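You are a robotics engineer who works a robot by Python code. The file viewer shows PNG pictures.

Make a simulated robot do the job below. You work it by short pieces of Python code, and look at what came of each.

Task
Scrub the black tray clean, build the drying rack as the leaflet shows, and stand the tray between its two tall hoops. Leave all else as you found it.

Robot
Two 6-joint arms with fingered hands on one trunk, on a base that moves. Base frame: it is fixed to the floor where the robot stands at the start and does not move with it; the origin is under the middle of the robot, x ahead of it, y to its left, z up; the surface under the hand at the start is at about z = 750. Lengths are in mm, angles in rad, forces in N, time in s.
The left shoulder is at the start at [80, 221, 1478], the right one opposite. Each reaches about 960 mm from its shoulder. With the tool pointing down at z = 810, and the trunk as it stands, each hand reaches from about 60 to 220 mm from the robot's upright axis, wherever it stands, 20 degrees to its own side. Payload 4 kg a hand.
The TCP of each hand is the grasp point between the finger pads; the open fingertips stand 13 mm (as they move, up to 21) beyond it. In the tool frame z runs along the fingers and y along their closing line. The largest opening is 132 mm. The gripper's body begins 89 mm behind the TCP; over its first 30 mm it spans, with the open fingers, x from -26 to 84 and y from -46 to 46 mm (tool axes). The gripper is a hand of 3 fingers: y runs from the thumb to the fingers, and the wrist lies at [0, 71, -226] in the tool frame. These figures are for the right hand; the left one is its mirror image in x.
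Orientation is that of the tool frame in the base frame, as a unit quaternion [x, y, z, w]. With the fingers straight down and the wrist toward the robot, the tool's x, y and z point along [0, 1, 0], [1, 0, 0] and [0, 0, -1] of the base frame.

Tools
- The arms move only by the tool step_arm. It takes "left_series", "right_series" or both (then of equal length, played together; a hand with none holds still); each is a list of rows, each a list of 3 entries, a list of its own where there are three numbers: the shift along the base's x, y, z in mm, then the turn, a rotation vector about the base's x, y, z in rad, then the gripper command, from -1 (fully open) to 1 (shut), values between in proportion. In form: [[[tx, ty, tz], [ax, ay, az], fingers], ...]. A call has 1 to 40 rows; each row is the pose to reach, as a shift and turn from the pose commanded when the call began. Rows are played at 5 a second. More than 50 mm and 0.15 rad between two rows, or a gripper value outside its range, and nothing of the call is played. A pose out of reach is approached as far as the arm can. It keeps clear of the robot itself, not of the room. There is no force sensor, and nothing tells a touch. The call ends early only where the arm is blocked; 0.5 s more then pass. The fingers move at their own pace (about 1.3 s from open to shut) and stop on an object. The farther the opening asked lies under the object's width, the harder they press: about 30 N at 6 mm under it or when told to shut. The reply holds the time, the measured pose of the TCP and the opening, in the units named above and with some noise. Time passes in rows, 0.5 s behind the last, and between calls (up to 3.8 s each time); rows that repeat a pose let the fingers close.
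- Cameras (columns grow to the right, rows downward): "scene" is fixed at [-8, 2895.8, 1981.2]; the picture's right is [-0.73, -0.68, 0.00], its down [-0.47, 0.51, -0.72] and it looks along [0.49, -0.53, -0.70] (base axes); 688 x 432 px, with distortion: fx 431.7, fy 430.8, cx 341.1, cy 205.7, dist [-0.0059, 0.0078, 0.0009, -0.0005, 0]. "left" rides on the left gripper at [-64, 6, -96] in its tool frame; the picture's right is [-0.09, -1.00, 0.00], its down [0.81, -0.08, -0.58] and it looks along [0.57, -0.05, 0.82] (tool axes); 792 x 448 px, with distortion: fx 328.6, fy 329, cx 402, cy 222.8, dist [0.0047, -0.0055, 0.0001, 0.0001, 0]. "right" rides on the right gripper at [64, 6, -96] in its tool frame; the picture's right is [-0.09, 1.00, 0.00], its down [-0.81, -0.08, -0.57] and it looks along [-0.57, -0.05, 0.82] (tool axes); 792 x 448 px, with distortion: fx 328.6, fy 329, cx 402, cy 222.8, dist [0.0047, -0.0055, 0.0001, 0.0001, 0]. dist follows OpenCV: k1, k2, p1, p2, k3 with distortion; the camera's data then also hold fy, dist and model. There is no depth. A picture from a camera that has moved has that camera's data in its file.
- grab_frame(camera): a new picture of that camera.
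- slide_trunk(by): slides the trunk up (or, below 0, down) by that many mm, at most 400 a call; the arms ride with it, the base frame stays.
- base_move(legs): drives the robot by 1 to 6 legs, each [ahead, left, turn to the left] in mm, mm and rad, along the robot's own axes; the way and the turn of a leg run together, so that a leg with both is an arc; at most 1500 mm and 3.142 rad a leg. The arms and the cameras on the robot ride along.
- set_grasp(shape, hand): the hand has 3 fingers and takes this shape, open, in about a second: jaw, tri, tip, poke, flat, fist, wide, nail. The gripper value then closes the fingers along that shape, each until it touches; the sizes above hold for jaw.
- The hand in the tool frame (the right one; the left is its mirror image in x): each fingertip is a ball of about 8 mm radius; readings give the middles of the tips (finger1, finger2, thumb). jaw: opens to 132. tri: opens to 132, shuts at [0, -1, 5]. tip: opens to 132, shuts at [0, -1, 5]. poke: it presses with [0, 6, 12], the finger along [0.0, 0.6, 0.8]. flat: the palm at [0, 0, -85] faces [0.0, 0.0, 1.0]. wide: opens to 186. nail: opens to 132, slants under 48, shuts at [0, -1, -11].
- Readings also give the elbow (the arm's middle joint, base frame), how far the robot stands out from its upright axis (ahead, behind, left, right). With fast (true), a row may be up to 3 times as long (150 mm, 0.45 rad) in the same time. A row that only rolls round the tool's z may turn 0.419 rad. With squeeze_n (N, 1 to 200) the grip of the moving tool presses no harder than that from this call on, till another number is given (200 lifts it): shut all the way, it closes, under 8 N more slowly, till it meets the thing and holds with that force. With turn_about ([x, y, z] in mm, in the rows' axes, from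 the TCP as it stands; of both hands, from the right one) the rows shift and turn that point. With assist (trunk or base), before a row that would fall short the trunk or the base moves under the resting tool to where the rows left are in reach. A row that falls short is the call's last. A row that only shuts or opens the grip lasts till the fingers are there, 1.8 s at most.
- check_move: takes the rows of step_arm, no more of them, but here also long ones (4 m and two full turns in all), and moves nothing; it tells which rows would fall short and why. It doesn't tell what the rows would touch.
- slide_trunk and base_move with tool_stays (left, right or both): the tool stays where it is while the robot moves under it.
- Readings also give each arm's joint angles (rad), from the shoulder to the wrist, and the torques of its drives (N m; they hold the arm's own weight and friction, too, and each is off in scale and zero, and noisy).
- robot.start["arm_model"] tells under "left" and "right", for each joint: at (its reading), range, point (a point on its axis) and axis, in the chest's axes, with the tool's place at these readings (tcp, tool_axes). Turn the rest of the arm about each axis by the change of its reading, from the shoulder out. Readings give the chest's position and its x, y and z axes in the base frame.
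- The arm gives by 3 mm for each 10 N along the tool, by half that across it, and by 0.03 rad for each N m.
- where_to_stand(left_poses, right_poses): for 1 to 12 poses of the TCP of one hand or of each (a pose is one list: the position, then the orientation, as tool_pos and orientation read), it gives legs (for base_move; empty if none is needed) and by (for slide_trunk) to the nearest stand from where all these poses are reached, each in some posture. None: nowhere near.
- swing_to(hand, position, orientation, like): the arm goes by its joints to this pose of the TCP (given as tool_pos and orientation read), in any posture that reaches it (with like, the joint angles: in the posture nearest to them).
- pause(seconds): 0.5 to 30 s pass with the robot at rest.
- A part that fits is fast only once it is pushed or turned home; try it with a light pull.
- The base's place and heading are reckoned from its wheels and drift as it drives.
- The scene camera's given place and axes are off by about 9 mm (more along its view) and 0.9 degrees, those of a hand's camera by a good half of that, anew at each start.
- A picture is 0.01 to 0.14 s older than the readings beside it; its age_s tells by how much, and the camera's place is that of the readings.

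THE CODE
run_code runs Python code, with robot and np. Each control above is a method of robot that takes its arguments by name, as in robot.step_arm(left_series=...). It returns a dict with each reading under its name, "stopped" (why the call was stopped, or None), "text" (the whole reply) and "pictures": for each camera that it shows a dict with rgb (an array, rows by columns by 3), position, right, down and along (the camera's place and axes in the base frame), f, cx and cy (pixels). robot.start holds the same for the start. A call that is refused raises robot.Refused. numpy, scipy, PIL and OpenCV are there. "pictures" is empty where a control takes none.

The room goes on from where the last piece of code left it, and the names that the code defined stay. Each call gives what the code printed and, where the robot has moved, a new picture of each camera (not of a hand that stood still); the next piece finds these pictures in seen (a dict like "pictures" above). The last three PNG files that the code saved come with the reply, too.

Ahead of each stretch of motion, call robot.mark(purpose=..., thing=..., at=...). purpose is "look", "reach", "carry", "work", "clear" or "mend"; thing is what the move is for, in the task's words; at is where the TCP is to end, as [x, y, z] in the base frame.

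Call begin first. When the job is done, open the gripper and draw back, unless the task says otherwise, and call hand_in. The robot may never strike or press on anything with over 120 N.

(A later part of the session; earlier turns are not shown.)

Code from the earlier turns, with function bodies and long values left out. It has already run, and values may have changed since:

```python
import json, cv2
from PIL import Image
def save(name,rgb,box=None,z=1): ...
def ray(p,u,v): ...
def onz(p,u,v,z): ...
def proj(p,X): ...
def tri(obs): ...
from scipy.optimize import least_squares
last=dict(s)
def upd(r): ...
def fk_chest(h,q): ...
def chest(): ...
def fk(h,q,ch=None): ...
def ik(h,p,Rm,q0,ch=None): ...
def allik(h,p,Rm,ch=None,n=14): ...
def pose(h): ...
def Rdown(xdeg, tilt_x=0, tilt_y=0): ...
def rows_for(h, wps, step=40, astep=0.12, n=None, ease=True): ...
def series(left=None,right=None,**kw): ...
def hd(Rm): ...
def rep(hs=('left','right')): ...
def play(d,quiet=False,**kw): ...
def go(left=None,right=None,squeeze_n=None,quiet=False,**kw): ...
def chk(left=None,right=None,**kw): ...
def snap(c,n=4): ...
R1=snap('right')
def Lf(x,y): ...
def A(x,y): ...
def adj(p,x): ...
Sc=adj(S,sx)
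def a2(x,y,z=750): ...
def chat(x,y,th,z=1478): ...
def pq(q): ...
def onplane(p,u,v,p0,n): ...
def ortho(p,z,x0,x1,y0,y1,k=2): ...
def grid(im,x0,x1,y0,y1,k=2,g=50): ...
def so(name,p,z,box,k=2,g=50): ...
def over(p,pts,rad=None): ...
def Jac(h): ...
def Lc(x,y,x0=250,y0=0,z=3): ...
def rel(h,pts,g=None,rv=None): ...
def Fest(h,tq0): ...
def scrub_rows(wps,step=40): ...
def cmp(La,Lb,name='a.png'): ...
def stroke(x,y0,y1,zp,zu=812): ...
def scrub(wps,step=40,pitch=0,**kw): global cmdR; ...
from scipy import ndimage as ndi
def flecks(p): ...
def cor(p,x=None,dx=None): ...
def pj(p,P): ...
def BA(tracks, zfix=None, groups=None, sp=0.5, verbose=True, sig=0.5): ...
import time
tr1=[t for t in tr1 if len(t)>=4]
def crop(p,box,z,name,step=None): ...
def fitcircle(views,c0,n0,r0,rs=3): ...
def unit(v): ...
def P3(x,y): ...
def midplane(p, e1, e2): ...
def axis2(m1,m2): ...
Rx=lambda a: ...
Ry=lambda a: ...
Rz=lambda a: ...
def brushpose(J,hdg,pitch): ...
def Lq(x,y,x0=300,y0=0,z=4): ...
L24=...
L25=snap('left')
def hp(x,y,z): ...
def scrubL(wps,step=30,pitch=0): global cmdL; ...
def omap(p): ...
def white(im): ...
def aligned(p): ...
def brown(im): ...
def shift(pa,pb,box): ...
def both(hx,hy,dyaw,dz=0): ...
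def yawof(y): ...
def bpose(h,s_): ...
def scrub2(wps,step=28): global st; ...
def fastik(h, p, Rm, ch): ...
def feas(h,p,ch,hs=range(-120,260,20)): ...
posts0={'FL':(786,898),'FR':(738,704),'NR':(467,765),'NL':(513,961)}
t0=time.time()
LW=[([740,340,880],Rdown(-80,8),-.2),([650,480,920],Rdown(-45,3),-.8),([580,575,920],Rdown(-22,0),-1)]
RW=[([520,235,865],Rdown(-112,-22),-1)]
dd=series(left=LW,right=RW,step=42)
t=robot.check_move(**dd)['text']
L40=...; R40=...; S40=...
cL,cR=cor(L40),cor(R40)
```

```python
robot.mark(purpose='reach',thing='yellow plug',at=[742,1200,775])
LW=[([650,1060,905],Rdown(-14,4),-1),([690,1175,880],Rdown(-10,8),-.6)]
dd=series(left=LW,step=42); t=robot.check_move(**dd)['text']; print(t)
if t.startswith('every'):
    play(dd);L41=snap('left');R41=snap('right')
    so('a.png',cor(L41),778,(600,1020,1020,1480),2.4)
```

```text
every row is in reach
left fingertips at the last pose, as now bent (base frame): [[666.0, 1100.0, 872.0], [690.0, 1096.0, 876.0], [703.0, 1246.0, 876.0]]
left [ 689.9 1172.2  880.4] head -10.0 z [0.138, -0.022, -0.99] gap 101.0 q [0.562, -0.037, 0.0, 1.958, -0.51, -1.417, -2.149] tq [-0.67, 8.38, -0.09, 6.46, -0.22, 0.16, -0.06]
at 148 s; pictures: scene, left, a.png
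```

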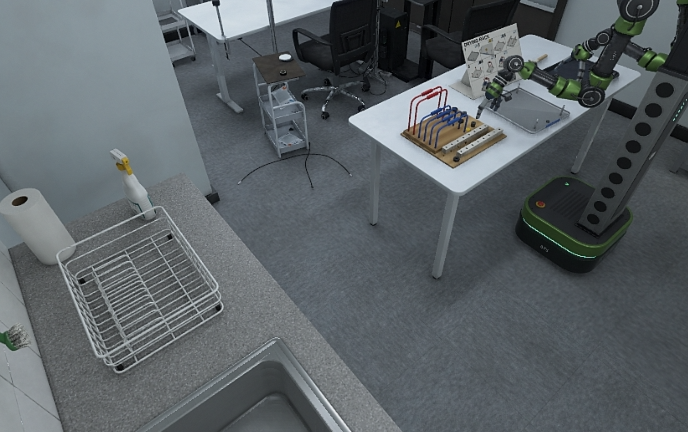

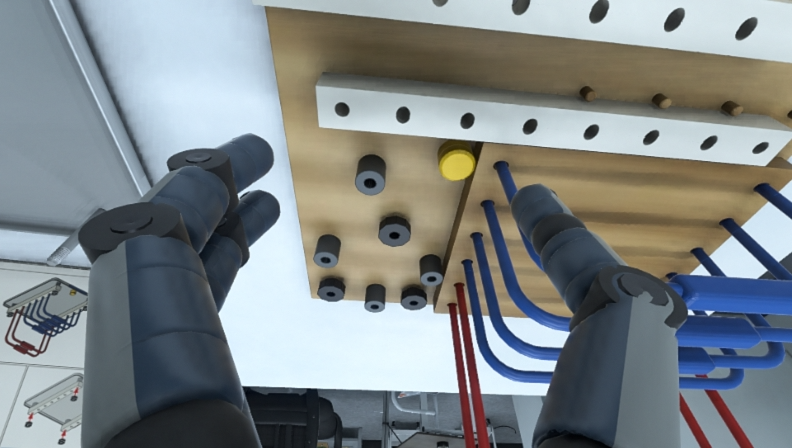

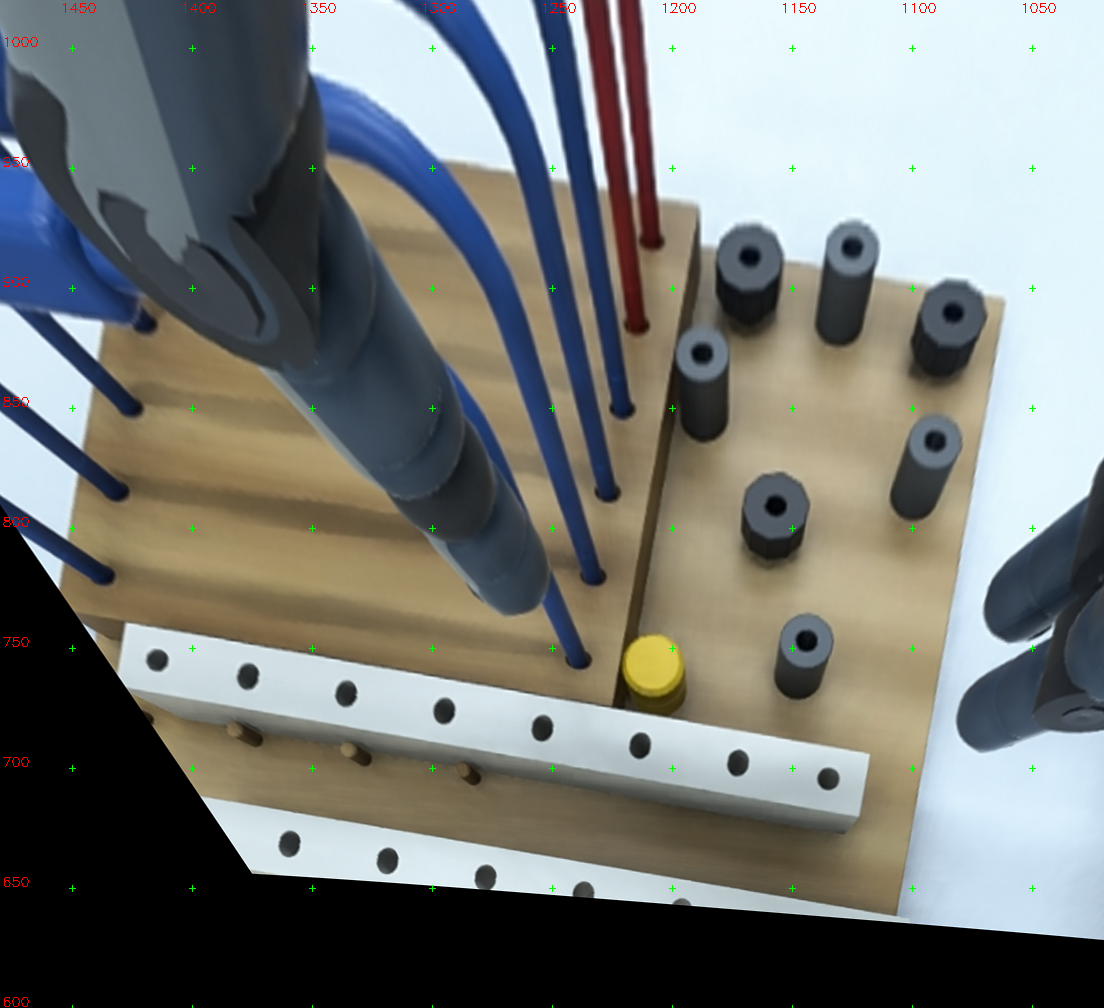

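```python
def hole(p,u,v,r=9,dark=True,frac=.5,ch=None):
    im=p['rgb'].astype(np.float32);g=im.mean(2) if ch is None else ch(im)
    z=4;x0,y0=int(u-r),int(v-r);x0=max(x0,0);y0=max(y0,0)
    a=cv2.resize(g[y0:y0+2*r+1,x0:x0+2*r+1],None,fx=z,fy=z,interpolation=cv2.INTER_CUBIC)
    if not dark:a=-a
    cy,cx=int((v-y0+.5)*z),int((u-x0+.5)*z);lo=np.median(a[cy-3:cy+4,cx-3:cx+4]);hi=np.percentile(a,75)
    lab,n=ndi.label(a<lo+frac*(hi-lo));m=ndi.binary_fill_holes(lab==lab[cy,cx]);yy,xx=np.nonzero(m)
    return x0+(xx.mean()+.5)/z-.5,y0+(yy.mean()+.5)/z-.5,2*np.sqrt(m.sum()/np.pi)/z
feat={'r2h0':((342,109),(725.5,115),14),'r2h1':((403,115),(777.5,109),14),'sp1':((371,183),(718.5,177),9),'nut1':((395,236),(711.5,226),8),'sp2':((431,280),(738,265),7),'nut2':((414,302),(701.5,296),7)}
tr2=[]
for k,(a,b,r_) in feat.items():
    ha=hole(L41,*a,r_);hb=hole(L40,*b,r_);X,er=tri([(cor(L41),*ha[:2]),(cor(L40),*hb[:2])]);print(k,np.round(ha,1),np.round(hb,1),X,np.round(er,2))
    tr2.append([(L41,*ha[:2]),(L40,*hb[:2])])
crop(L41,(290,60,520,330),5,'a.png');crop(R40,(340,315,530,385),9,'b.png')
```

```text
r2h0 [341.7 108.9  14.5] [725.7 115.4  11.4] [ 693.77 1136.21  783.78] [0.72 0.72]
r2h1 [402.7 114.4  15.4] [777.4 109.5  12.5] [ 700.16 1172.81  783.77] [0.7 0.7]
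sp1 [369.6 182.8  11. ] [718.7 177.2   9.4] [ 750.84 1144.74  782.16] [0.63 0.63]
nut1 [394.  235.1   8.6] [711.4 226.2   7.7] [ 812.54 1156.56  775.47] [0.47 0.47]
sp2 [431.3 278.6   7.2] [738.2 264.7   7. ] [ 867.01 1187.46  782.7 ] [0.29 0.29]
nut2 [413.3 302.7   6. ] [701.5 296.4   5.8] [ 916.72 1167.59  775.99] [0.28 0.28]
at 148 s; pictures: a.png, b.png
```

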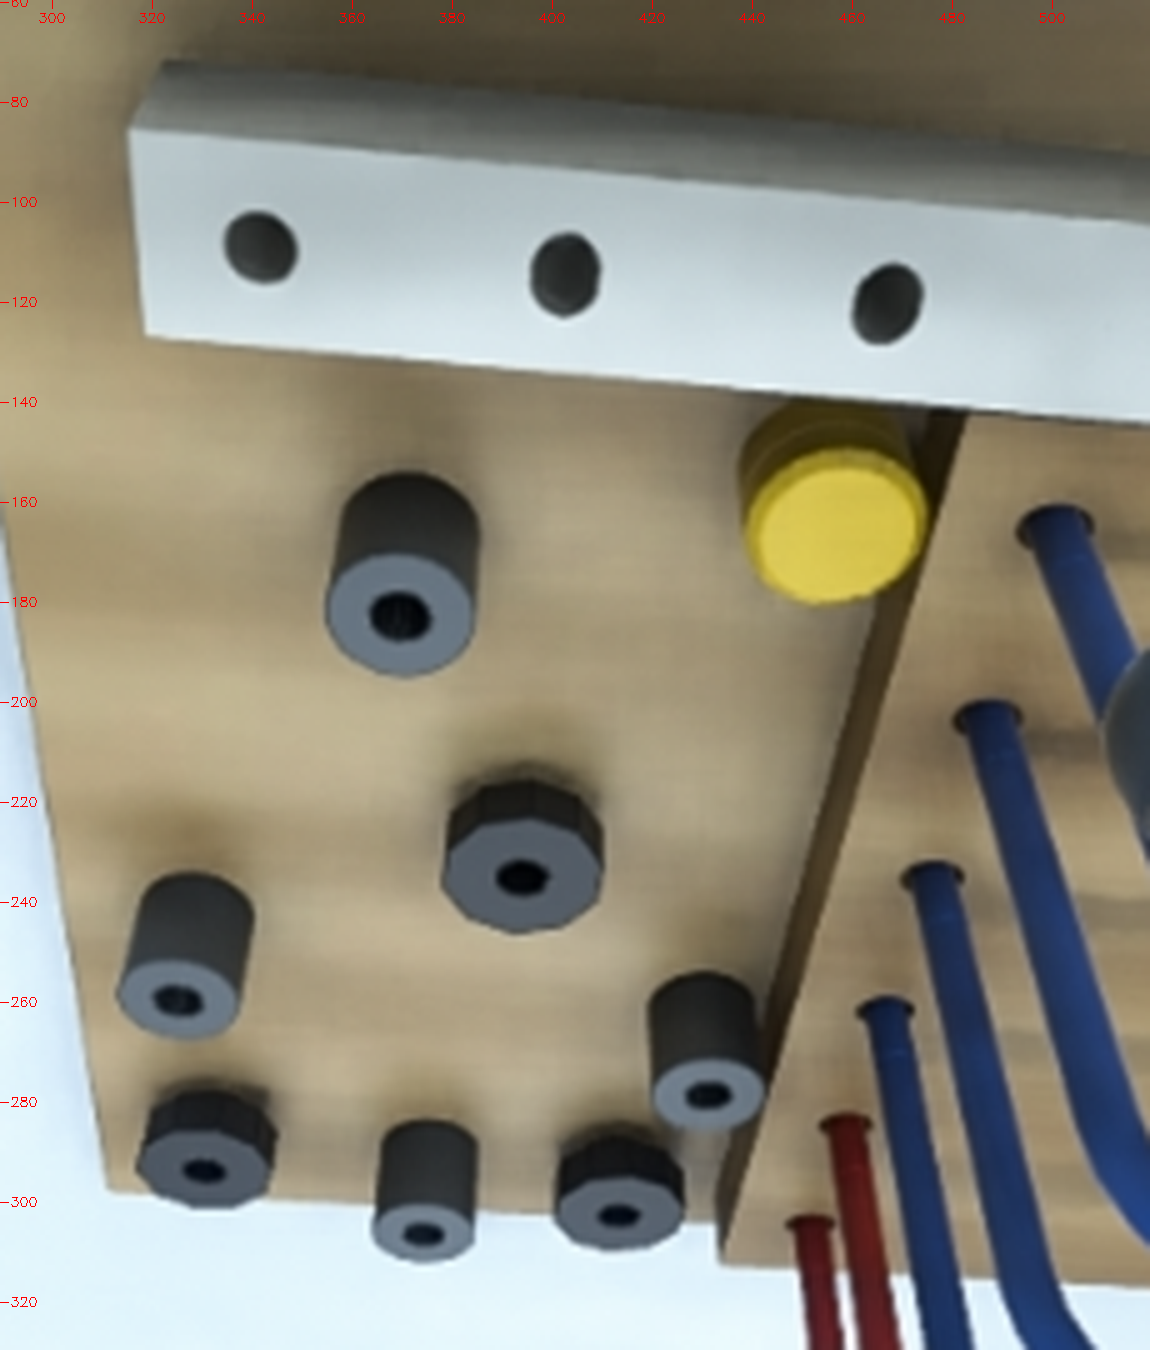

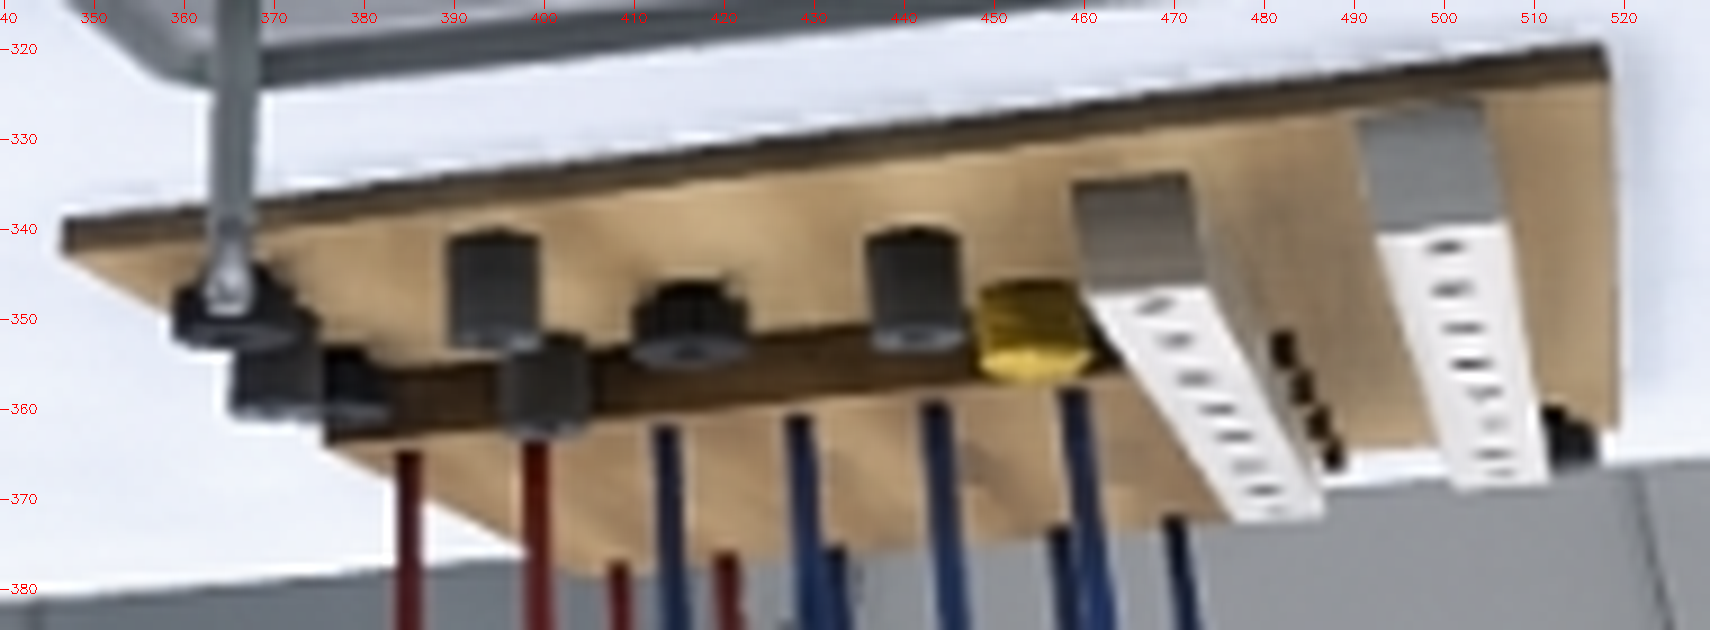

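```python
def tool_ray(p,u,v):
    c=cor(p);o,d=ray(c,u,v);return p['tR'].T@(o-p['tp']),p['tR'].T@d
def on_tx(p,u,v,x):
    o,d=tool_ray(p,u,v);return o+d*(x-o[0])/d[0]
for nm,p,a,b in(('132',L40,(161,159),(128,223)),('101',L41,(198,158),(135,224)),('47',L24,(256,158),(168,215)),('15',L25,(303,159),(216,210))):
    print(nm,p['tips'][0],on_tx(p,*a,-22.5),on_tx(p,*b,-22.5))
print('thumb',on_tx(L24,512,232,-8),on_tx(L24,620,280,-12),on_tx(L25,470,228,-8),on_tx(L25,575,265,-12),on_tx(L41,622,287,-12))
cL=cor(L41);cR=cor(R40)
print('plug',tri([(cL,456.5,166.5),(cR,454.5,354.5)]),onz(cL,456.5,166.5,779))
print('block',tri([(cL,433.5,312),(cor(L40),722,303.5)]),'legs',tri([(cL,458.5,284),(cor(L40),760,268)]))
for uv in((501,165),(487,203),(476,235),(467,261),(458.5,284),(451.5,304)): print(onz(cL,*uv,775))
print('blockedge',onz(cL,483,142,775),onz(cL,433.5,312,775),'rail edge',onz(cL,318,127,784),onz(cL,520,144,784))
print('board',tri([(cL,311,297),(cR,347,342.5)]))
for uv in((325,259.5),(330,293.5),(374,306)): print(hole(L41,*uv,7),onz(cL,*uv,782.4),onz(cL,*uv,775.7))
Sc2=cor(S40);print(proj(Sc,[[762,1339,900],[762,1339,880]]))
```

```text
132 [-12.1  73.6   5.5] [-22.5   66.07 -25.14] [-22.5   56.5  -53.14]
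101 [-11.8  54.3   6.3] [-22.5   58.55 -20.24] [-22.5   55.78 -51.64]
47 [-12.3  30.7   5.1] [-22.5   43.45 -19.49] [-22.5   50.99 -49.53]
15 [-12.1  15.1   5. ] [-22.5   31.99 -16.09] [-22.5   43.93 -45.26]
thumb [ -8.   -33.41 -26.38] [-12.   -52.89 -49.24] [ -8.   -19.48 -24.47] [-12.   -42.67 -43.4 ] [-12.   -52.9  -50.33]
plug (array([ 746.3 , 1208.51,  774.26]), [np.float64(0.0772992875290187), np.float64(0.07729928752891965)]) [ 743.2  1207.82  779.  ]
block (array([ 931.22, 1188.93,  779.7 ]), [np.float64(0.3990033763958808), np.float64(0.39900337639601935)]) legs (array([ 883.24, 1214.57,  779.12]), [np.float64(0.6249801327945311), np.float64(0.6249801327946216)])
[ 747.2  1240.34  775.  ]
[ 782.28 1233.73  775.  ]
[ 817.99 1227.7   775.  ]
[ 852.37 1221.82  775.  ]
[ 887.86 1215.2   775.  ]
[ 923.66 1208.95  775.  ]
blockedge [ 727.51 1225.76  775.  ] [ 938.11 1189.13  775.  ] rail edge [ 703.31 1119.12  784.  ] [ 725.69 1247.97  784.  ]
board (array([ 920.25, 1050.43,  758.53]), [np.float64(0.7961069415650454), np.float64(0.7961069415650754)])
(np.float64(325.2105597964377), np.float64(259.70928753180664), np.float64(7.908722566578933)) [ 830.95 1092.36  782.4 ] [ 838.57 1089.36  775.7 ]
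(np.float64(330.4237679671458), np.float64(293.77079055441476), np.float64(6.225289442497956)) [ 883.06 1084.86  782.4 ] [ 892.49 1081.6   775.7 ]
(np.float64(374.265756302521), np.float64(306.4590336134454), np.float64(6.154581744998688)) [ 909.22 1126.1   782.4 ] [ 919.54 1124.26  775.7 ]
[[453.89 116.67]
 [453.2  120.45]]
at 148 s; pictures: none, as the robot has not moved
```

```python
Rd=Rdown(-10,5)@Rx(-8)
th=np.array([0,-75,4.]);print(Rd,Rd@th,Rd@[12,74,5])
if (Rd@th)[2]>(Rd@[0,74,5])[2]: Rd=Rdown(-10,5)@Rx(8)
plug=np.array([743.5,1208,778.])
LW=[(plug+[-1,1,26]-Rd@th,Rd,-1)]
dd=series(left=LW,step=30); t=robot.check_move(**dd)['text']; print(t)
if t.startswith('every'):
    play(dd);L42=snap('left');R42=snap('right');print(last['left_fingertips'])
    crop(L42,(440,80,700,280),5,'a.png')
```

```text
[[ 0.98 -0.18  0.06]
 [-0.17 -0.97 -0.15]
 [ 0.09  0.14 -0.99]] [ 14.04  72.38 -14.34] [ -1.53 -74.85   6.37]
every row is in reach
left fingertips at the last pose, as now bent (base frame): [[707.0, 1084.0, 817.0], [731.0, 1080.0, 819.0], [738.0, 1187.0, 804.0]]
left [ 727.3 1136.7  818.3] head -9.9 z [0.056, -0.153, -0.987] gap 131.4 q [0.496, 0.07, 0.0, 1.682, -0.449, -1.407, -2.061] tq [-0.05, 10.68, 0.03, 6.08, -0.04, -0.05, -0.08]
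[[-12.4, 73.5, 5.8], [11.9, 74.0, 4.6], [0.1, -75.1, 4.2]]
at 149 s; pictures: scene, left, a.png
```

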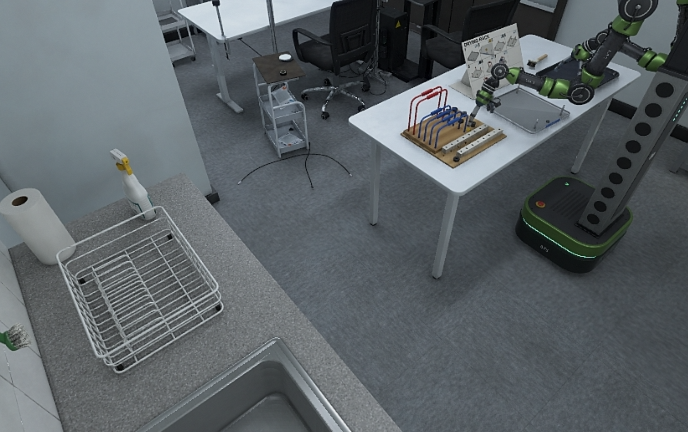

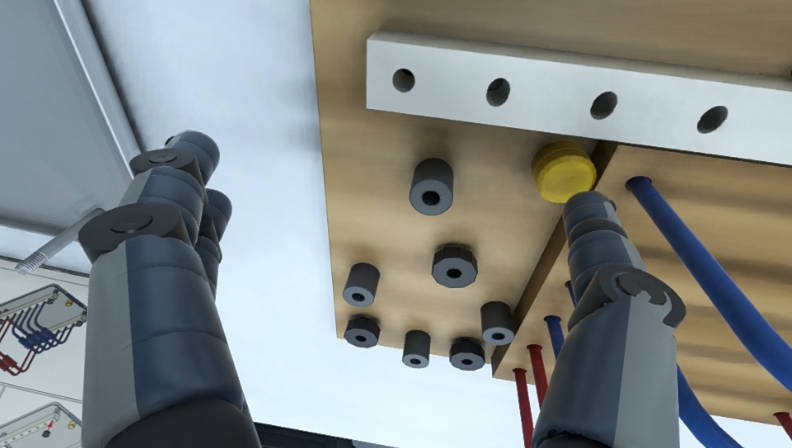

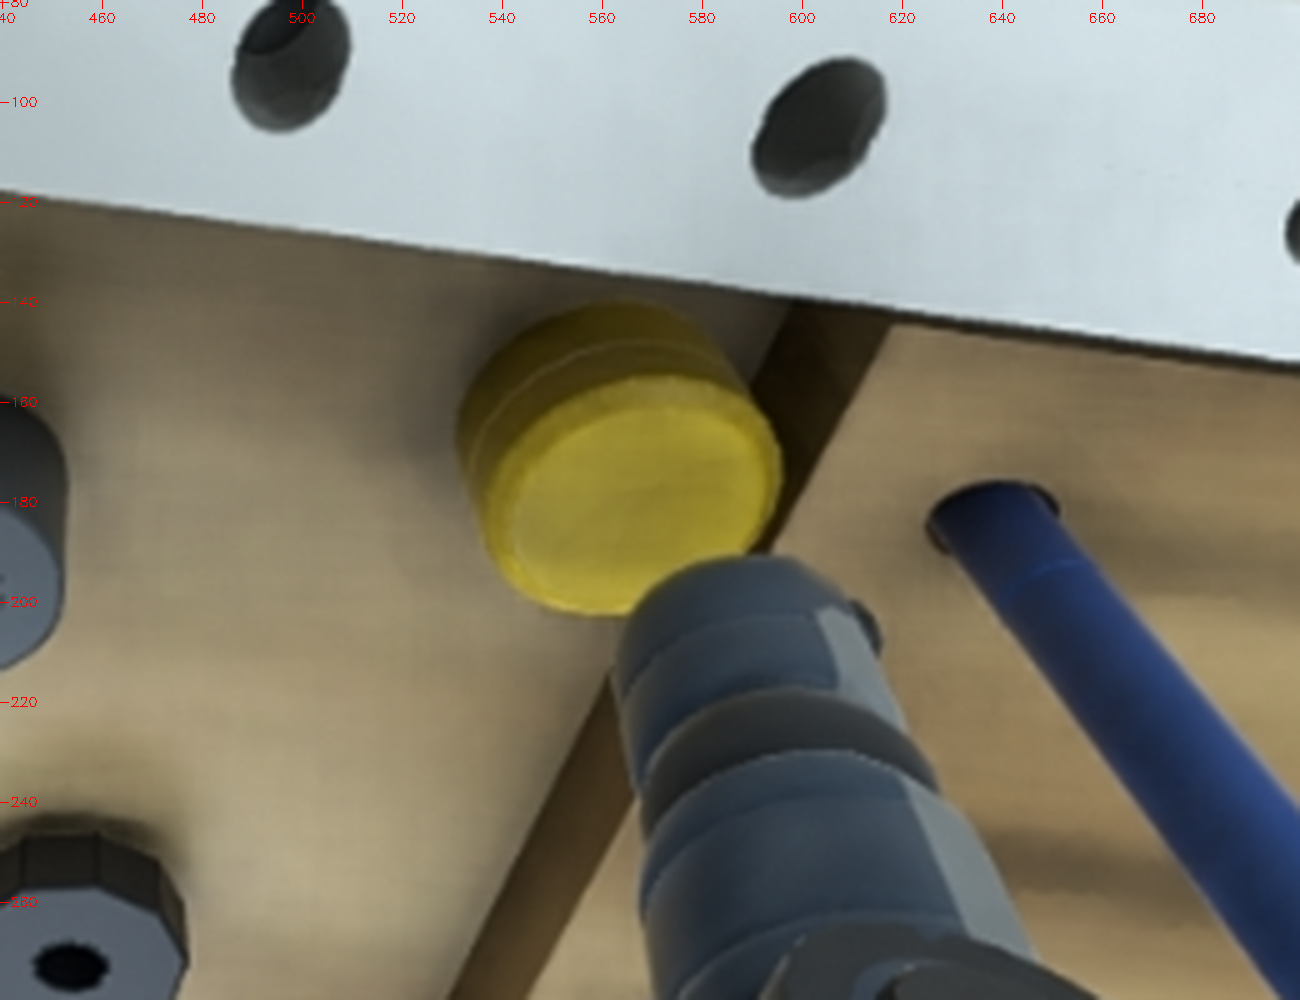

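```python
def H(p,u,v,r=9): return (p,*hole(p,u,v,r)[:2])
trB=[[H(L40,725.5,115,14),H(L41,342,109,14),H(L42,404,80,18),(R40,468,348.5)],
[H(L40,777.5,109,14),H(L41,403,115,14),H(L42,498,92,20),(R40,470.2,352.5)],
[H(L41,467,120.5,14),H(L42,603,105,20)],[H(L41,530,126,14),H(L42,712,119,22)],
[H(L40,718.5,177),H(L41,370,183),H(L42,430,198,12)],
[H(L40,711.5,226,8),H(L41,394,235,8),H(L42,454,273,11)],
[H(L40,738,265,7),H(L41,431,279,7),H(L42,497,336,8)],
[H(L40,701.5,296,7),H(L41,413,303,7),H(L42,467,362,8)],
[H(L41,325,260,7),H(L42,358,298,9)],[H(L41,330,294,7),H(L42,360,339,8)],[H(L41,374,306,7),H(L42,415,362,7)],
[(L40,448.3,291.5),(R40,365,348.5)],[(L40,233.2,302),(R40,298,303)],
[(L41,456.5,166.5),(L42,566,181.5)],[(L41,311,297),(L42,336.5,337),(R40,346.5,342.5)],[(L41,433.5,312.5),(L40,722,303.5),(L42,493.5,378),(R40,375.5,364)]]
trA=tr1[::3]
t0=time.time();X,DX=BA(trA+trB,groups={R1['id']:0});print(time.time()-t0);print(X[:len(trA),2].mean());print(X[len(trA):])
```

```text
rms 0.5490720839347112
left [ 3.91 11.92  3.64 -0.19  6.92 -9.17] sd [2.49 2.02 2.07 0.51 0.55 0.67]
right [ 9.88 -1.62 -6.39  2.69  0.19  1.93] sd [2.17 1.74 1.77 0.39 0.39 0.47]
shots {4: [0.0, 0.0, -0.0, -0.0, -0.0, 0.0], 6: [-0.5, 0.9, -0.3, 0.1, -0.3, 0.2], 8: [-0.7, -1.8, -0.7, 0.4, 0.1, -0.5], 9: [1.0, -0.4, -1.0, -0.2, 0.2, -0.2], 11: [-0.2, -0.4, 0.8, 0.2, -0.3, 0.3], 12: [-0.8, -0.3, 0.0, 0.2, -0.6, 0.1], 13: [-0.6, -0.4, -0.8, -0.2, -0.3, 0.5], 26: [0.0, 0.7, 0.4, -0.4, 0.7, -0.2], 30: [-0.1, 0.0, 0.2, 0.0, 0.6, -0.3], 76: [-0.4, -0.1, 1.1, -0.3, 0.0, 0.2], 77: [0.8, -0.7, 0.7, -0.1, 0.1, -0.1], 79: [0.5, -0.1, 1.6, -0.0, 0.6, -0.0], 81: [-0.1, 1.3, -0.7, 0.4, -0.7, -0.1]} groups [-1.67 -2.88 -1.59]
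tips [[ 0.3  0.2  0.9 -4.   1.8 -0.1]
 [-0.6 -0.6  0.8 -1.7  2.6  0.7]
 [-1.8 -2.  -2.2 -1.1 -3.   0.3]
 [ 5.1  0.9  3.5  2.  -5.1  3.8]
 [ 1.   0.1  2.6  1.7 -0.4  3.2]]
7.959207773208618
756.070278341084
[[ 692.95 1136.88  783.71]
 [ 699.17 1173.44  783.81]
 [ 705.91 1212.98  783.9 ]
 [ 712.67 1252.43  783.96]
 [ 749.97 1145.63  782.01]
 [ 811.49 1157.65  775.26]
 [ 865.63 1188.64  782.47]
 [ 915.56 1169.09  775.45]
 [ 830.48 1093.93  782.72]
 [ 891.9  1083.7   775.94]
 [ 910.68 1127.58  781.35]
 [ 779.1   902.93  817.  ]
 [ 732.76  709.52  817.81]
 [ 742.87 1208.53  778.77]
 [ 919.84 1052.27  759.41]
 [ 931.77 1191.2   778.64]]
at 149 s; pictures: none, as the robot has not moved
```

```python
robot.mark(purpose='work',thing='yellow plug',at=[762,1112,798])
play(rel('left',[[0.5,.5,-12],[1,.5,-18],[1,.5,-20],[8,-6,-20],[20,-14,-20],[32,-23,-20]]))
L43=snap('left');R43=snap('right');print(last['left_fingertips'])
```

```text
left [ 759.7 1113.1  797.6] head -9.8 z [0.057, -0.143, -0.988] gap 132.2 q [0.417, 0.133, 0.0, 1.548, -0.485, -1.377, -1.957] tq [-1.76, 10.34, -0.26, 5.28, 0.35, -0.2, -0.02]
[[-12.4, 73.5, 5.8], [11.9, 74.0, 4.6], [0.4, -76.2, 4.4]]
at 151 s; pictures: scene, left
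```

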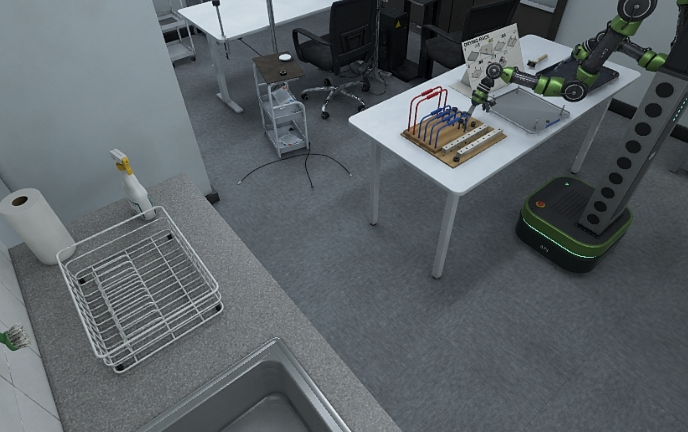

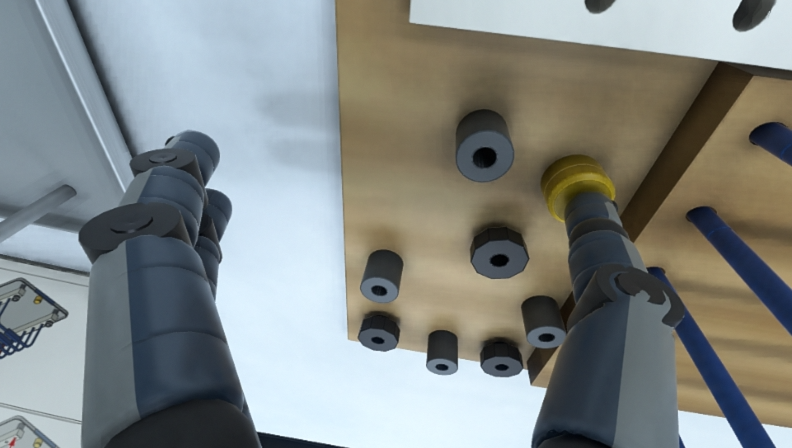

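```python
play(rel('left',[[4,-12,0],[5,-28,0],[5,-44,0],[5,-57,0],[5,-59,0],[5,-59,8]]),quiet=True)
robot.mark(purpose='reach',thing='yellow plug',at=[779,1127,775])
go(left=[([768,1065,822],None,-.8),([779,1127,812],Rdown(-12,0),.35)],step=25)
L44=snap('left');print(last['left_fingertips'])
```

```text
left [ 777.8 1128.3  812.7] head -11.9 z [0.0, 0.002, -1.0] gap 47.7 q [0.361, 0.199, 0.0, 1.487, -0.642, -1.4, -1.962] tq [-1.05, 12.5, -0.27, 7.0, -0.39, 0.01, -0.03]
[[-12.5, 32.0, 5.6], [12.1, 30.6, 5.0], [0.0, -34.4, 5.0]]
at 154 s; pictures: scene, left
```

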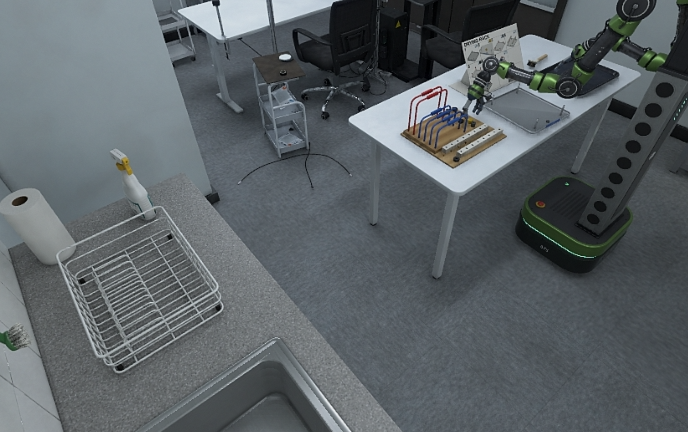

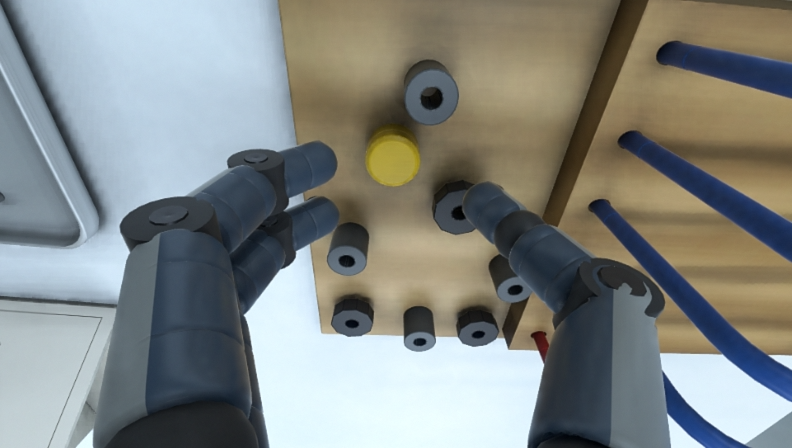

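```python
def circ_at(p,z,c0,r0,thr=None,rr=4,ang=None,ch=None,show=None,sign=None):
    # fit a circle edge in the ortho view on plane z
    k=8;m=r0+rr+3;bx_=(c0[0]-m,c0[0]+m,c0[1]-m,c0[1]+m);c=cor(p);im=ortho(c,z,*bx_,k);g=im.astype(np.float32).mean(2) if ch is None else ch(im.astype(np.float32))
    g=cv2.GaussianBlur(g,(0,0),1.5);cx,cy,r=c0[0],c0[1],r0
    A=np.radians(np.arange(0,360,5) if ang is None else np.arange(ang[0],ang[1],4))
    for it in range(3):
        rs=np.arange(r-rr/(1+it),r+rr/(1+it),.06);X=cx+np.outer(np.cos(A),rs);Y=cy+np.outer(np.sin(A),rs)
        v=ndi.map_coordinates(g,[(bx_[1]-X)*k,(bx_[3]-Y)*k],order=1,mode='nearest');gr=np.gradient(v,axis=1);gr=np.abs(gr) if sign is None else gr*sign
        j=gr.argmax(1);w=gr.max(1);P=np.c_[X[np.arange(len(A)),j],Y[np.arange(len(A)),j]];w=np.sqrt(np.clip(w/np.percentile(w,70),0,1))
        f=lambda x:w*(np.hypot(P[:,0]-x[0],P[:,1]-x[1])-x[2])
        res=least_squares(f,[cx,cy,r],loss='cauchy',f_scale=.15);cx,cy,r=res.x
    if show:
        o=im.copy();cv2.circle(o,(int((bx_[3]-cy)*k*16),int((bx_[1]-cx)*k*16)),int(r*k*16),(255,0,0),1,cv2.LINE_AA,4);Image.fromarray(o).resize((o.shape[1]*2,o.shape[0]*2)).save(show)
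    return np.array([cx,cy,z]),r,float(np.median(abs(res.fun)))
c0=onz(cor(L44),393,163,778.8);pc,r_,er=circ_at(L44,778.8,c0,10.5,rr=1.5,show='a.png');print(c0,pc,r_,er,L44['tR'].T@(pc-L44['tp']))
print('stub',onz(cor(R40),567,260.5,764),onz(cor(R40),567,260.5,768))
a=cor(R40);o,d1=ray(a,558.8,258);_,d2=ray(a,574.8,257.5);print('stub dia',np.linalg.norm(d1-d2)*np.linalg.norm(onz(a,567,260.5,764)-o))
FLp,FRp=X[len(trA)+11],X[len(trA)+12];ey=unit((FLp-FRp)*[1,1,0]);ex=np.array([ey[1],-ey[0],0]);print(np.linalg.norm(FLp-FRp),np.degrees(np.arctan2(ex[1],ex[0])))
mid=(FLp+FRp)/2;print(onplane(a,567,260.5,mid,ey),'NL',onplane(a,565.8,329.5,FLp,ey),onplane(a,553.3,288.5,FLp,ey))
```

```text
[ 777.87 1124.64  778.8 ] [ 777.61 1124.22  778.8 ] 10.688793774330858 0.08861857931029657 [ 0.66  4.1  33.89]
stub [489.1  869.85 764.  ] [489.6  860.57 768.  ]
stub dia 16.437347821316436
198.8832663038224 -13.474724161945957
[489.08 870.17 763.86] NL [512.15 966.9  815.32] [512.25 966.87 758.6 ]
at 154 s; pictures: a.png
```

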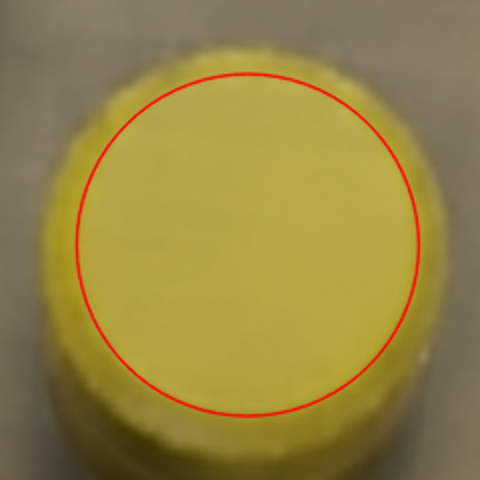

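```python
def grasp(h,dv,gopen,sq=200,n=3):
    pts=[np.array(dv)*f for f in([.45,.85,1] if n==3 else [.6,1])]
    return play(rel(h,pts+[dv,dv],g=[gopen]*len(pts)+[min(1,gopen+.15),1]),squeeze_n=sq)
dv=pc-L44['tp']-L44['tR']@[0,1.5,0];dv[2]=777.3-L44['tp'][2]
grasp('left',dv,.45,15);print(last['left_fingertips'])
L45=snap('left')
robot.mark(purpose='carry',thing='yellow plug',at=[489,870,778])
p,Rm=pose('left')
LW=[(p+[0,-3,35],None),([690,1030,850],Rdown(-25)),([540,900,845],Rdown(-42)),([489,870,806],Rdown(-45))]
dd=series(left=LW,step=42); t=robot.check_move(**dd)['text']; print(t)
if t.startswith('every') and 14<last['left_finger_gap']<30:
    play(dd);L46=snap('left');R46=snap('right');print(last['left_fingertips'])
    crop(L46,(320,100,480,260),6,'a.png');crop(R46,(510,210,630,330),8,'b.png')
```

```text
left [ 778.2 1126.1  777. ] head -11.9 z [0.0, 0.004, -1.0] gap 17.7 q [0.356, 0.202, 0.0, 1.379, -0.658, -1.321, -1.894] tq [-1.33, 12.49, -0.24, 6.51, -0.25, -0.17, -0.18]
[[-12.4, 17.1, 5.2], [12.0, 15.5, 5.5], [-0.5, -17.2, 4.6]]
every row is in reach
left fingertips at the last pose, as now bent (base frame): [[470.0, 865.0, 802.0], [487.0, 849.0, 802.0], [502.0, 881.0, 803.0]]
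left [489.2 870.  806.6] head -45.0 z [0.0, -0.004, -1.0] gap 18.5 q [-0.717, -0.515, 0.0, 2.138, -0.695, -1.665, -1.534] tq [-1.35, -0.06, -0.45, 6.14, -0.35, -0.42, -0.09]
[[-12.4, 17.1, 5.2], [12.0, 15.5, 5.5], [-0.5, -16.9, 2.6]]
at 161 s; pictures: scene, left, a.png, b.png
```

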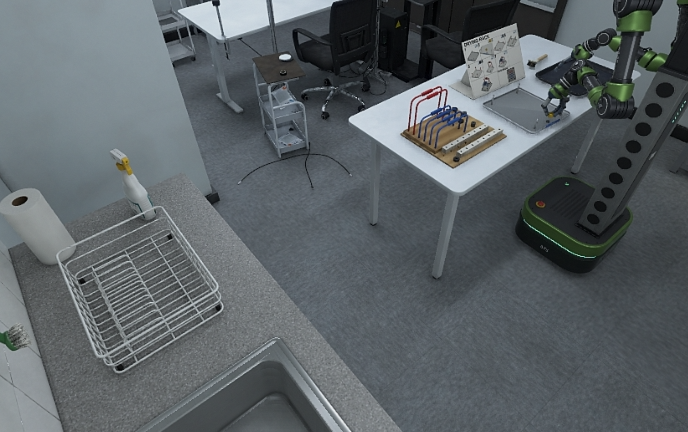

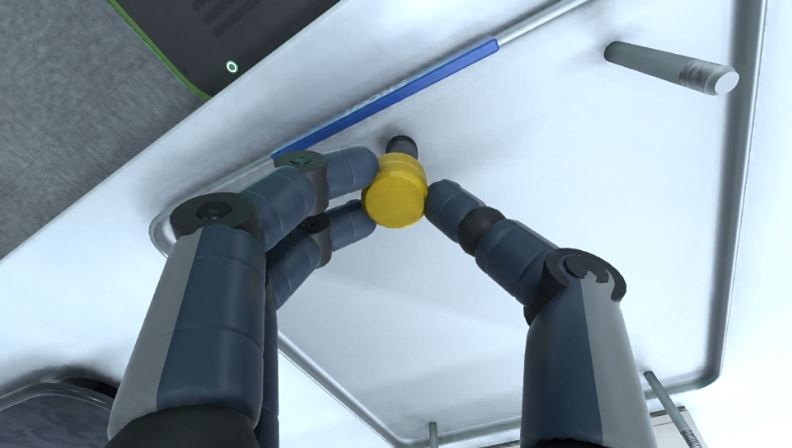

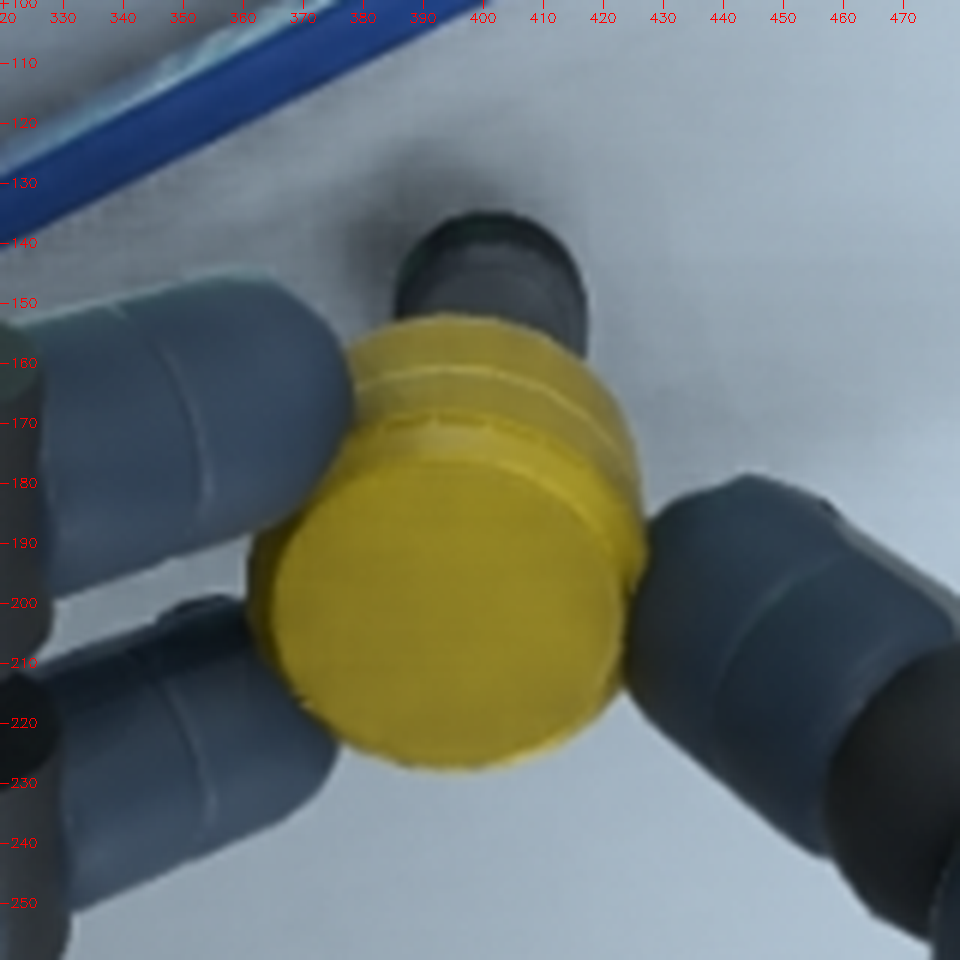

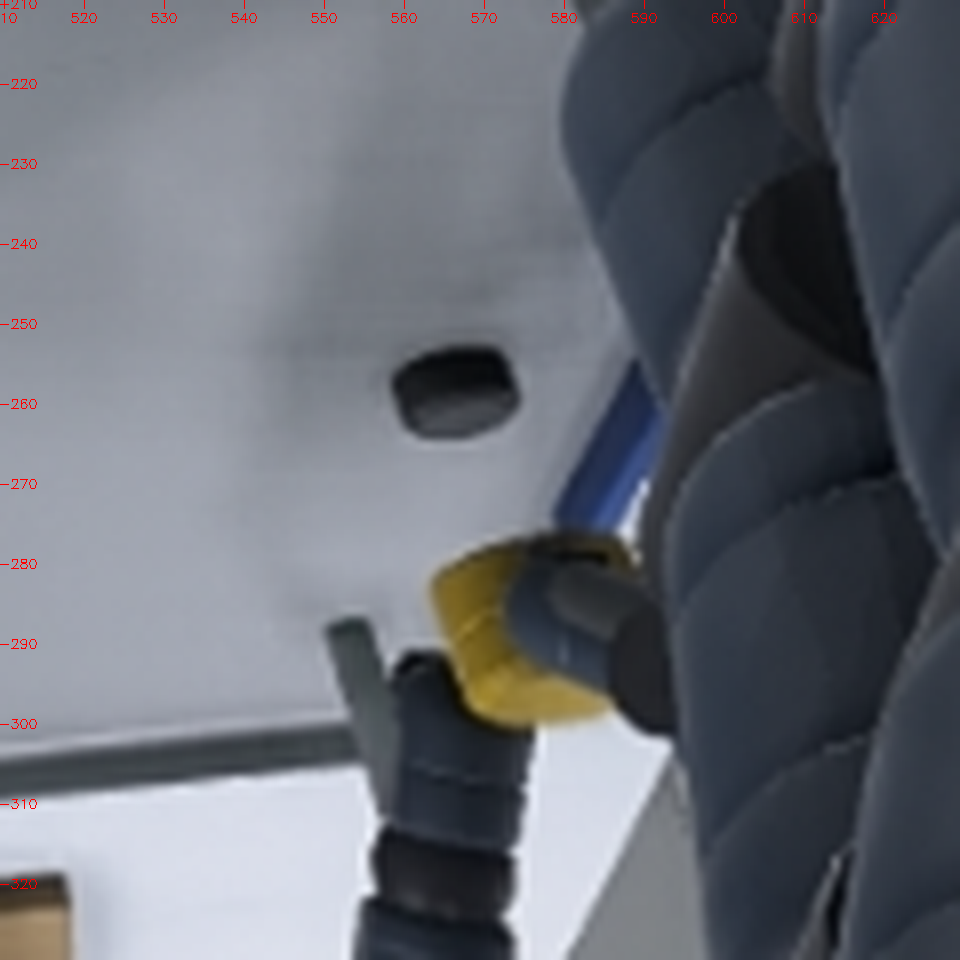

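```python
def basis(n):
    n=unit(n);u=unit(np.cross(n,[0,1,0]) if abs(n[1])<.9 else np.cross(n,[1,0,0]));return u,np.cross(n,u),n
def cyl_edges(cam,top,n,r,h,rin=None,rtop=None,ch=0,N=48,bottom=True,topc=True):
    # returns points and tangents of visible edges of a cylinder (top centre, axis n up)
    u,v,n=basis(n);a=np.linspace(0,2*np.pi,N,endpoint=False);rad=np.outer(np.cos(a),u)+np.outer(np.sin(a),v);tan=np.outer(-np.sin(a),u)+np.outer(np.cos(a),v)
    w=cam-top;wp=w-n*(w@n);dd=np.linalg.norm(wp);e1=wp/dd;e2=np.cross(n,e1);b=np.arccos(min(1,r/dd));P=[];T=[]
    if topc: P.append(top+(rtop or r)*rad);T.append(tan)
    if rin: P.append(top+rin*rad[::2]);T.append(tan[::2])
    if h>0:
        hs=np.linspace(ch+.08*h,h*.92,max(5,min(24,int(h/1.5))))
        for s_ in(1,-1): P.append(top+r*(np.cos(b)*e1+s_*np.sin(b)*e2)-np.outer(hs,n));T.append(np.tile(n,(len(hs),1)))
        if bottom:
            aa=np.linspace(-b,b,N//2);P.append(top-h*n+r*(np.outer(np.cos(aa),e1)+np.outer(np.sin(aa),e2)));T.append(np.outer(-np.sin(aa),e1)+np.outer(np.cos(aa),e2))
    return np.vstack(P),np.vstack(T)
def efit(views,model,x0,sig,search=(4,2.5,1.5,1.2),show=None,zoom=6,mask=None,thr=2.5):
    # model(x,campos)->(P,T); sig: prior sigmas
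    x0=np.array(x0,float);sig=np.array(sig,float);x=x0.copy();cs=[v if v.get('corrected') else cor(v) for v in views]
    ims=[cv2.GaussianBlur(np.sqrt(c['rgb'].astype(np.float32)/255)*255,(0,0),.6) for c in cs]
    for sr in search:
        obs=[]
        for vi,(c,im) in enumerate(zip(cs,ims)):
            P,T=model(x,c['position']);uv=pj(c,P);t=pj(c,P+.05*T)-uv;t/=np.linalg.norm(t,axis=1)[:,None]+1e-12;nr=np.c_[-t[:,1],t[:,0]]
            s_=np.arange(-sr-.5,sr+.51,.1);val=0
            for o in(-.7,0,.7):
                Q=uv[:,None]+s_[None,:,None]*nr[:,None]+o*t[:,None]
                val=val+np.stack([ndi.map_coordinates(im[...,k],[Q[...,1],Q[...,0]],order=3,prefilter=False,mode='nearest') for k in range(3)],-1)/3
            g=np.linalg.norm(val[:,10:]-val[:,:-10],axis=2)/np.sqrt(3);ss=s_[5:-5];j=(g*np.exp(-.5*(ss/(1.5*sr))**2)).argmax(1);gm=g[np.arange(len(j)),j]
            j=np.array([max(0,a-4)+g[i,max(0,a-4):a+5].argmax() for i,a in enumerate(j)])
            ok=(gm>thr)&(j>0)&(j<len(ss)-1)&(uv[:,0]>2)&(uv[:,0]<c['rgb'].shape[1]-3)&(uv[:,1]>2)&(uv[:,1]<c['rgb'].shape[0]-3)
            if mask: ok&=mask(vi,uv,P)
            obs.append((uv+ss[j][:,None]*nr,nr,ok*np.sqrt(np.clip(gm/12,0,1))))
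        def f(y):
            out=[]
            for c,(q,nr,w) in zip(cs,obs):
                e_=((pj(c,model(y,c['position'])[0])-q)*nr).sum(1)/.4;out.append(w*np.sign(e_)*np.sqrt(np.log1p(e_**2)+1e-12))
            return np.r_[np.concatenate(out),(y-x0)/sig]
        r=least_squares(f,x,x_scale=np.minimum(sig,1),max_nfev=25);x=r.x
    sd=np.sqrt(np.diag(np.linalg.inv(r.jac.T@r.jac)))
    if show:
        tiles=[]
        for c,(q,nr,w) in zip(cs,obs):
            uv=pj(c,model(x,c['position'])[0]);lo=np.clip(uv.min(0)-12,0,None).astype(int);hi=np.minimum(uv.max(0)+12,[791,447]).astype(int);z=min(12,700/max(hi-lo))
            t=np.array(Image.fromarray((np.sqrt(c['rgb']/255)*255).astype(np.uint8)).crop((*lo,*hi)).resize((int((hi[0]-lo[0])*z),int((hi[1]-lo[1])*z)),Image.BICUBIC))
            for a,b,ww,n_ in zip(uv,q,w,nr): cv2.circle(t,tuple(((a-lo+.5)*z).astype(int).tolist()),2,(0,255,0) if ww>0 and abs((a-b)@n_)<.6 else (255,0,0),-1)
            tiles.append(t)
        hh=max(t.shape[0] for t in tiles);TIL.extend(tiles)
    return x,sd
TIL=[]
def showt(name='a.png',W=1700):
    rows=[];cur=[];w=0
    for t in TIL:
        if w+t.shape[1]>W and cur: rows.append(cur);cur=[];w=0
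        cur.append(t);w+=t.shape[1]
    if cur: rows.append(cur)
    ims=[]
    for r in rows:
        hh=max(t.shape[0] for t in r);im=np.hstack([np.pad(t,((0,hh-t.shape[0]),(0,0),(0,0))) for t in r]);ims.append(im)
    ww=max(i.shape[1] for i in ims);Image.fromarray(np.vstack([np.pad(i,((0,0),(0,ww-i.shape[1]),(0,0))) for i in ims])).save(name);TIL.clear()
def cylm(h,**kw): return lambda x,cam:cyl_edges(cam,x[:3],[x[3],x[4],1],x[5],h,**kw)
c0=onz(cor(L46),394,202,808.5)
xp,sd=efit([L46,R46],cylm(18.5,rtop=10.7,ch=2),[*c0,0,0,12.5],[3,3,2,.05,.05,.3],show=1);print('plug',xp,sd,L46['tR'].T@(xp[:3]-L46['tp']))
c0=onz(cor(L46),401.5,153,764)
xs,sd=efit([L46,R46],cylm(6),[*c0,0,0,8],[3,3,2,1e-4,1e-4,.5],show=1,mask=lambda i,uv,P:(uv[:,1]<153)|(i==1));print('stub',c0,xs,sd)
c0=onz(cor(L46),727,82,817)
xq,sd=efit([L46],cylm(58,ch=2,topc=False),[*c0,0,0,4],[3,3,.01,1e-4,1e-4,.5],show=1);print('NL',c0,xq,sd)
showt()
```

```text
plug [486.14 865.84 810.92   0.02  -0.01  12.95] [0.1  0.08 0.08 0.01 0.01 0.05] [ 0.79  5.12 -4.3 ]
stub [487.54 868.48 764.  ] [487.62 868.27 767.09   0.    -0.     8.03] [0.06 0.06 0.09 0.   0.   0.05]
NL [512.4  967.18 817.  ] [511.34 966.12 817.    -0.     0.     3.96] [0.05 0.04 0.01 0.   0.   0.02]
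at 161 s; pictures: a.png
```

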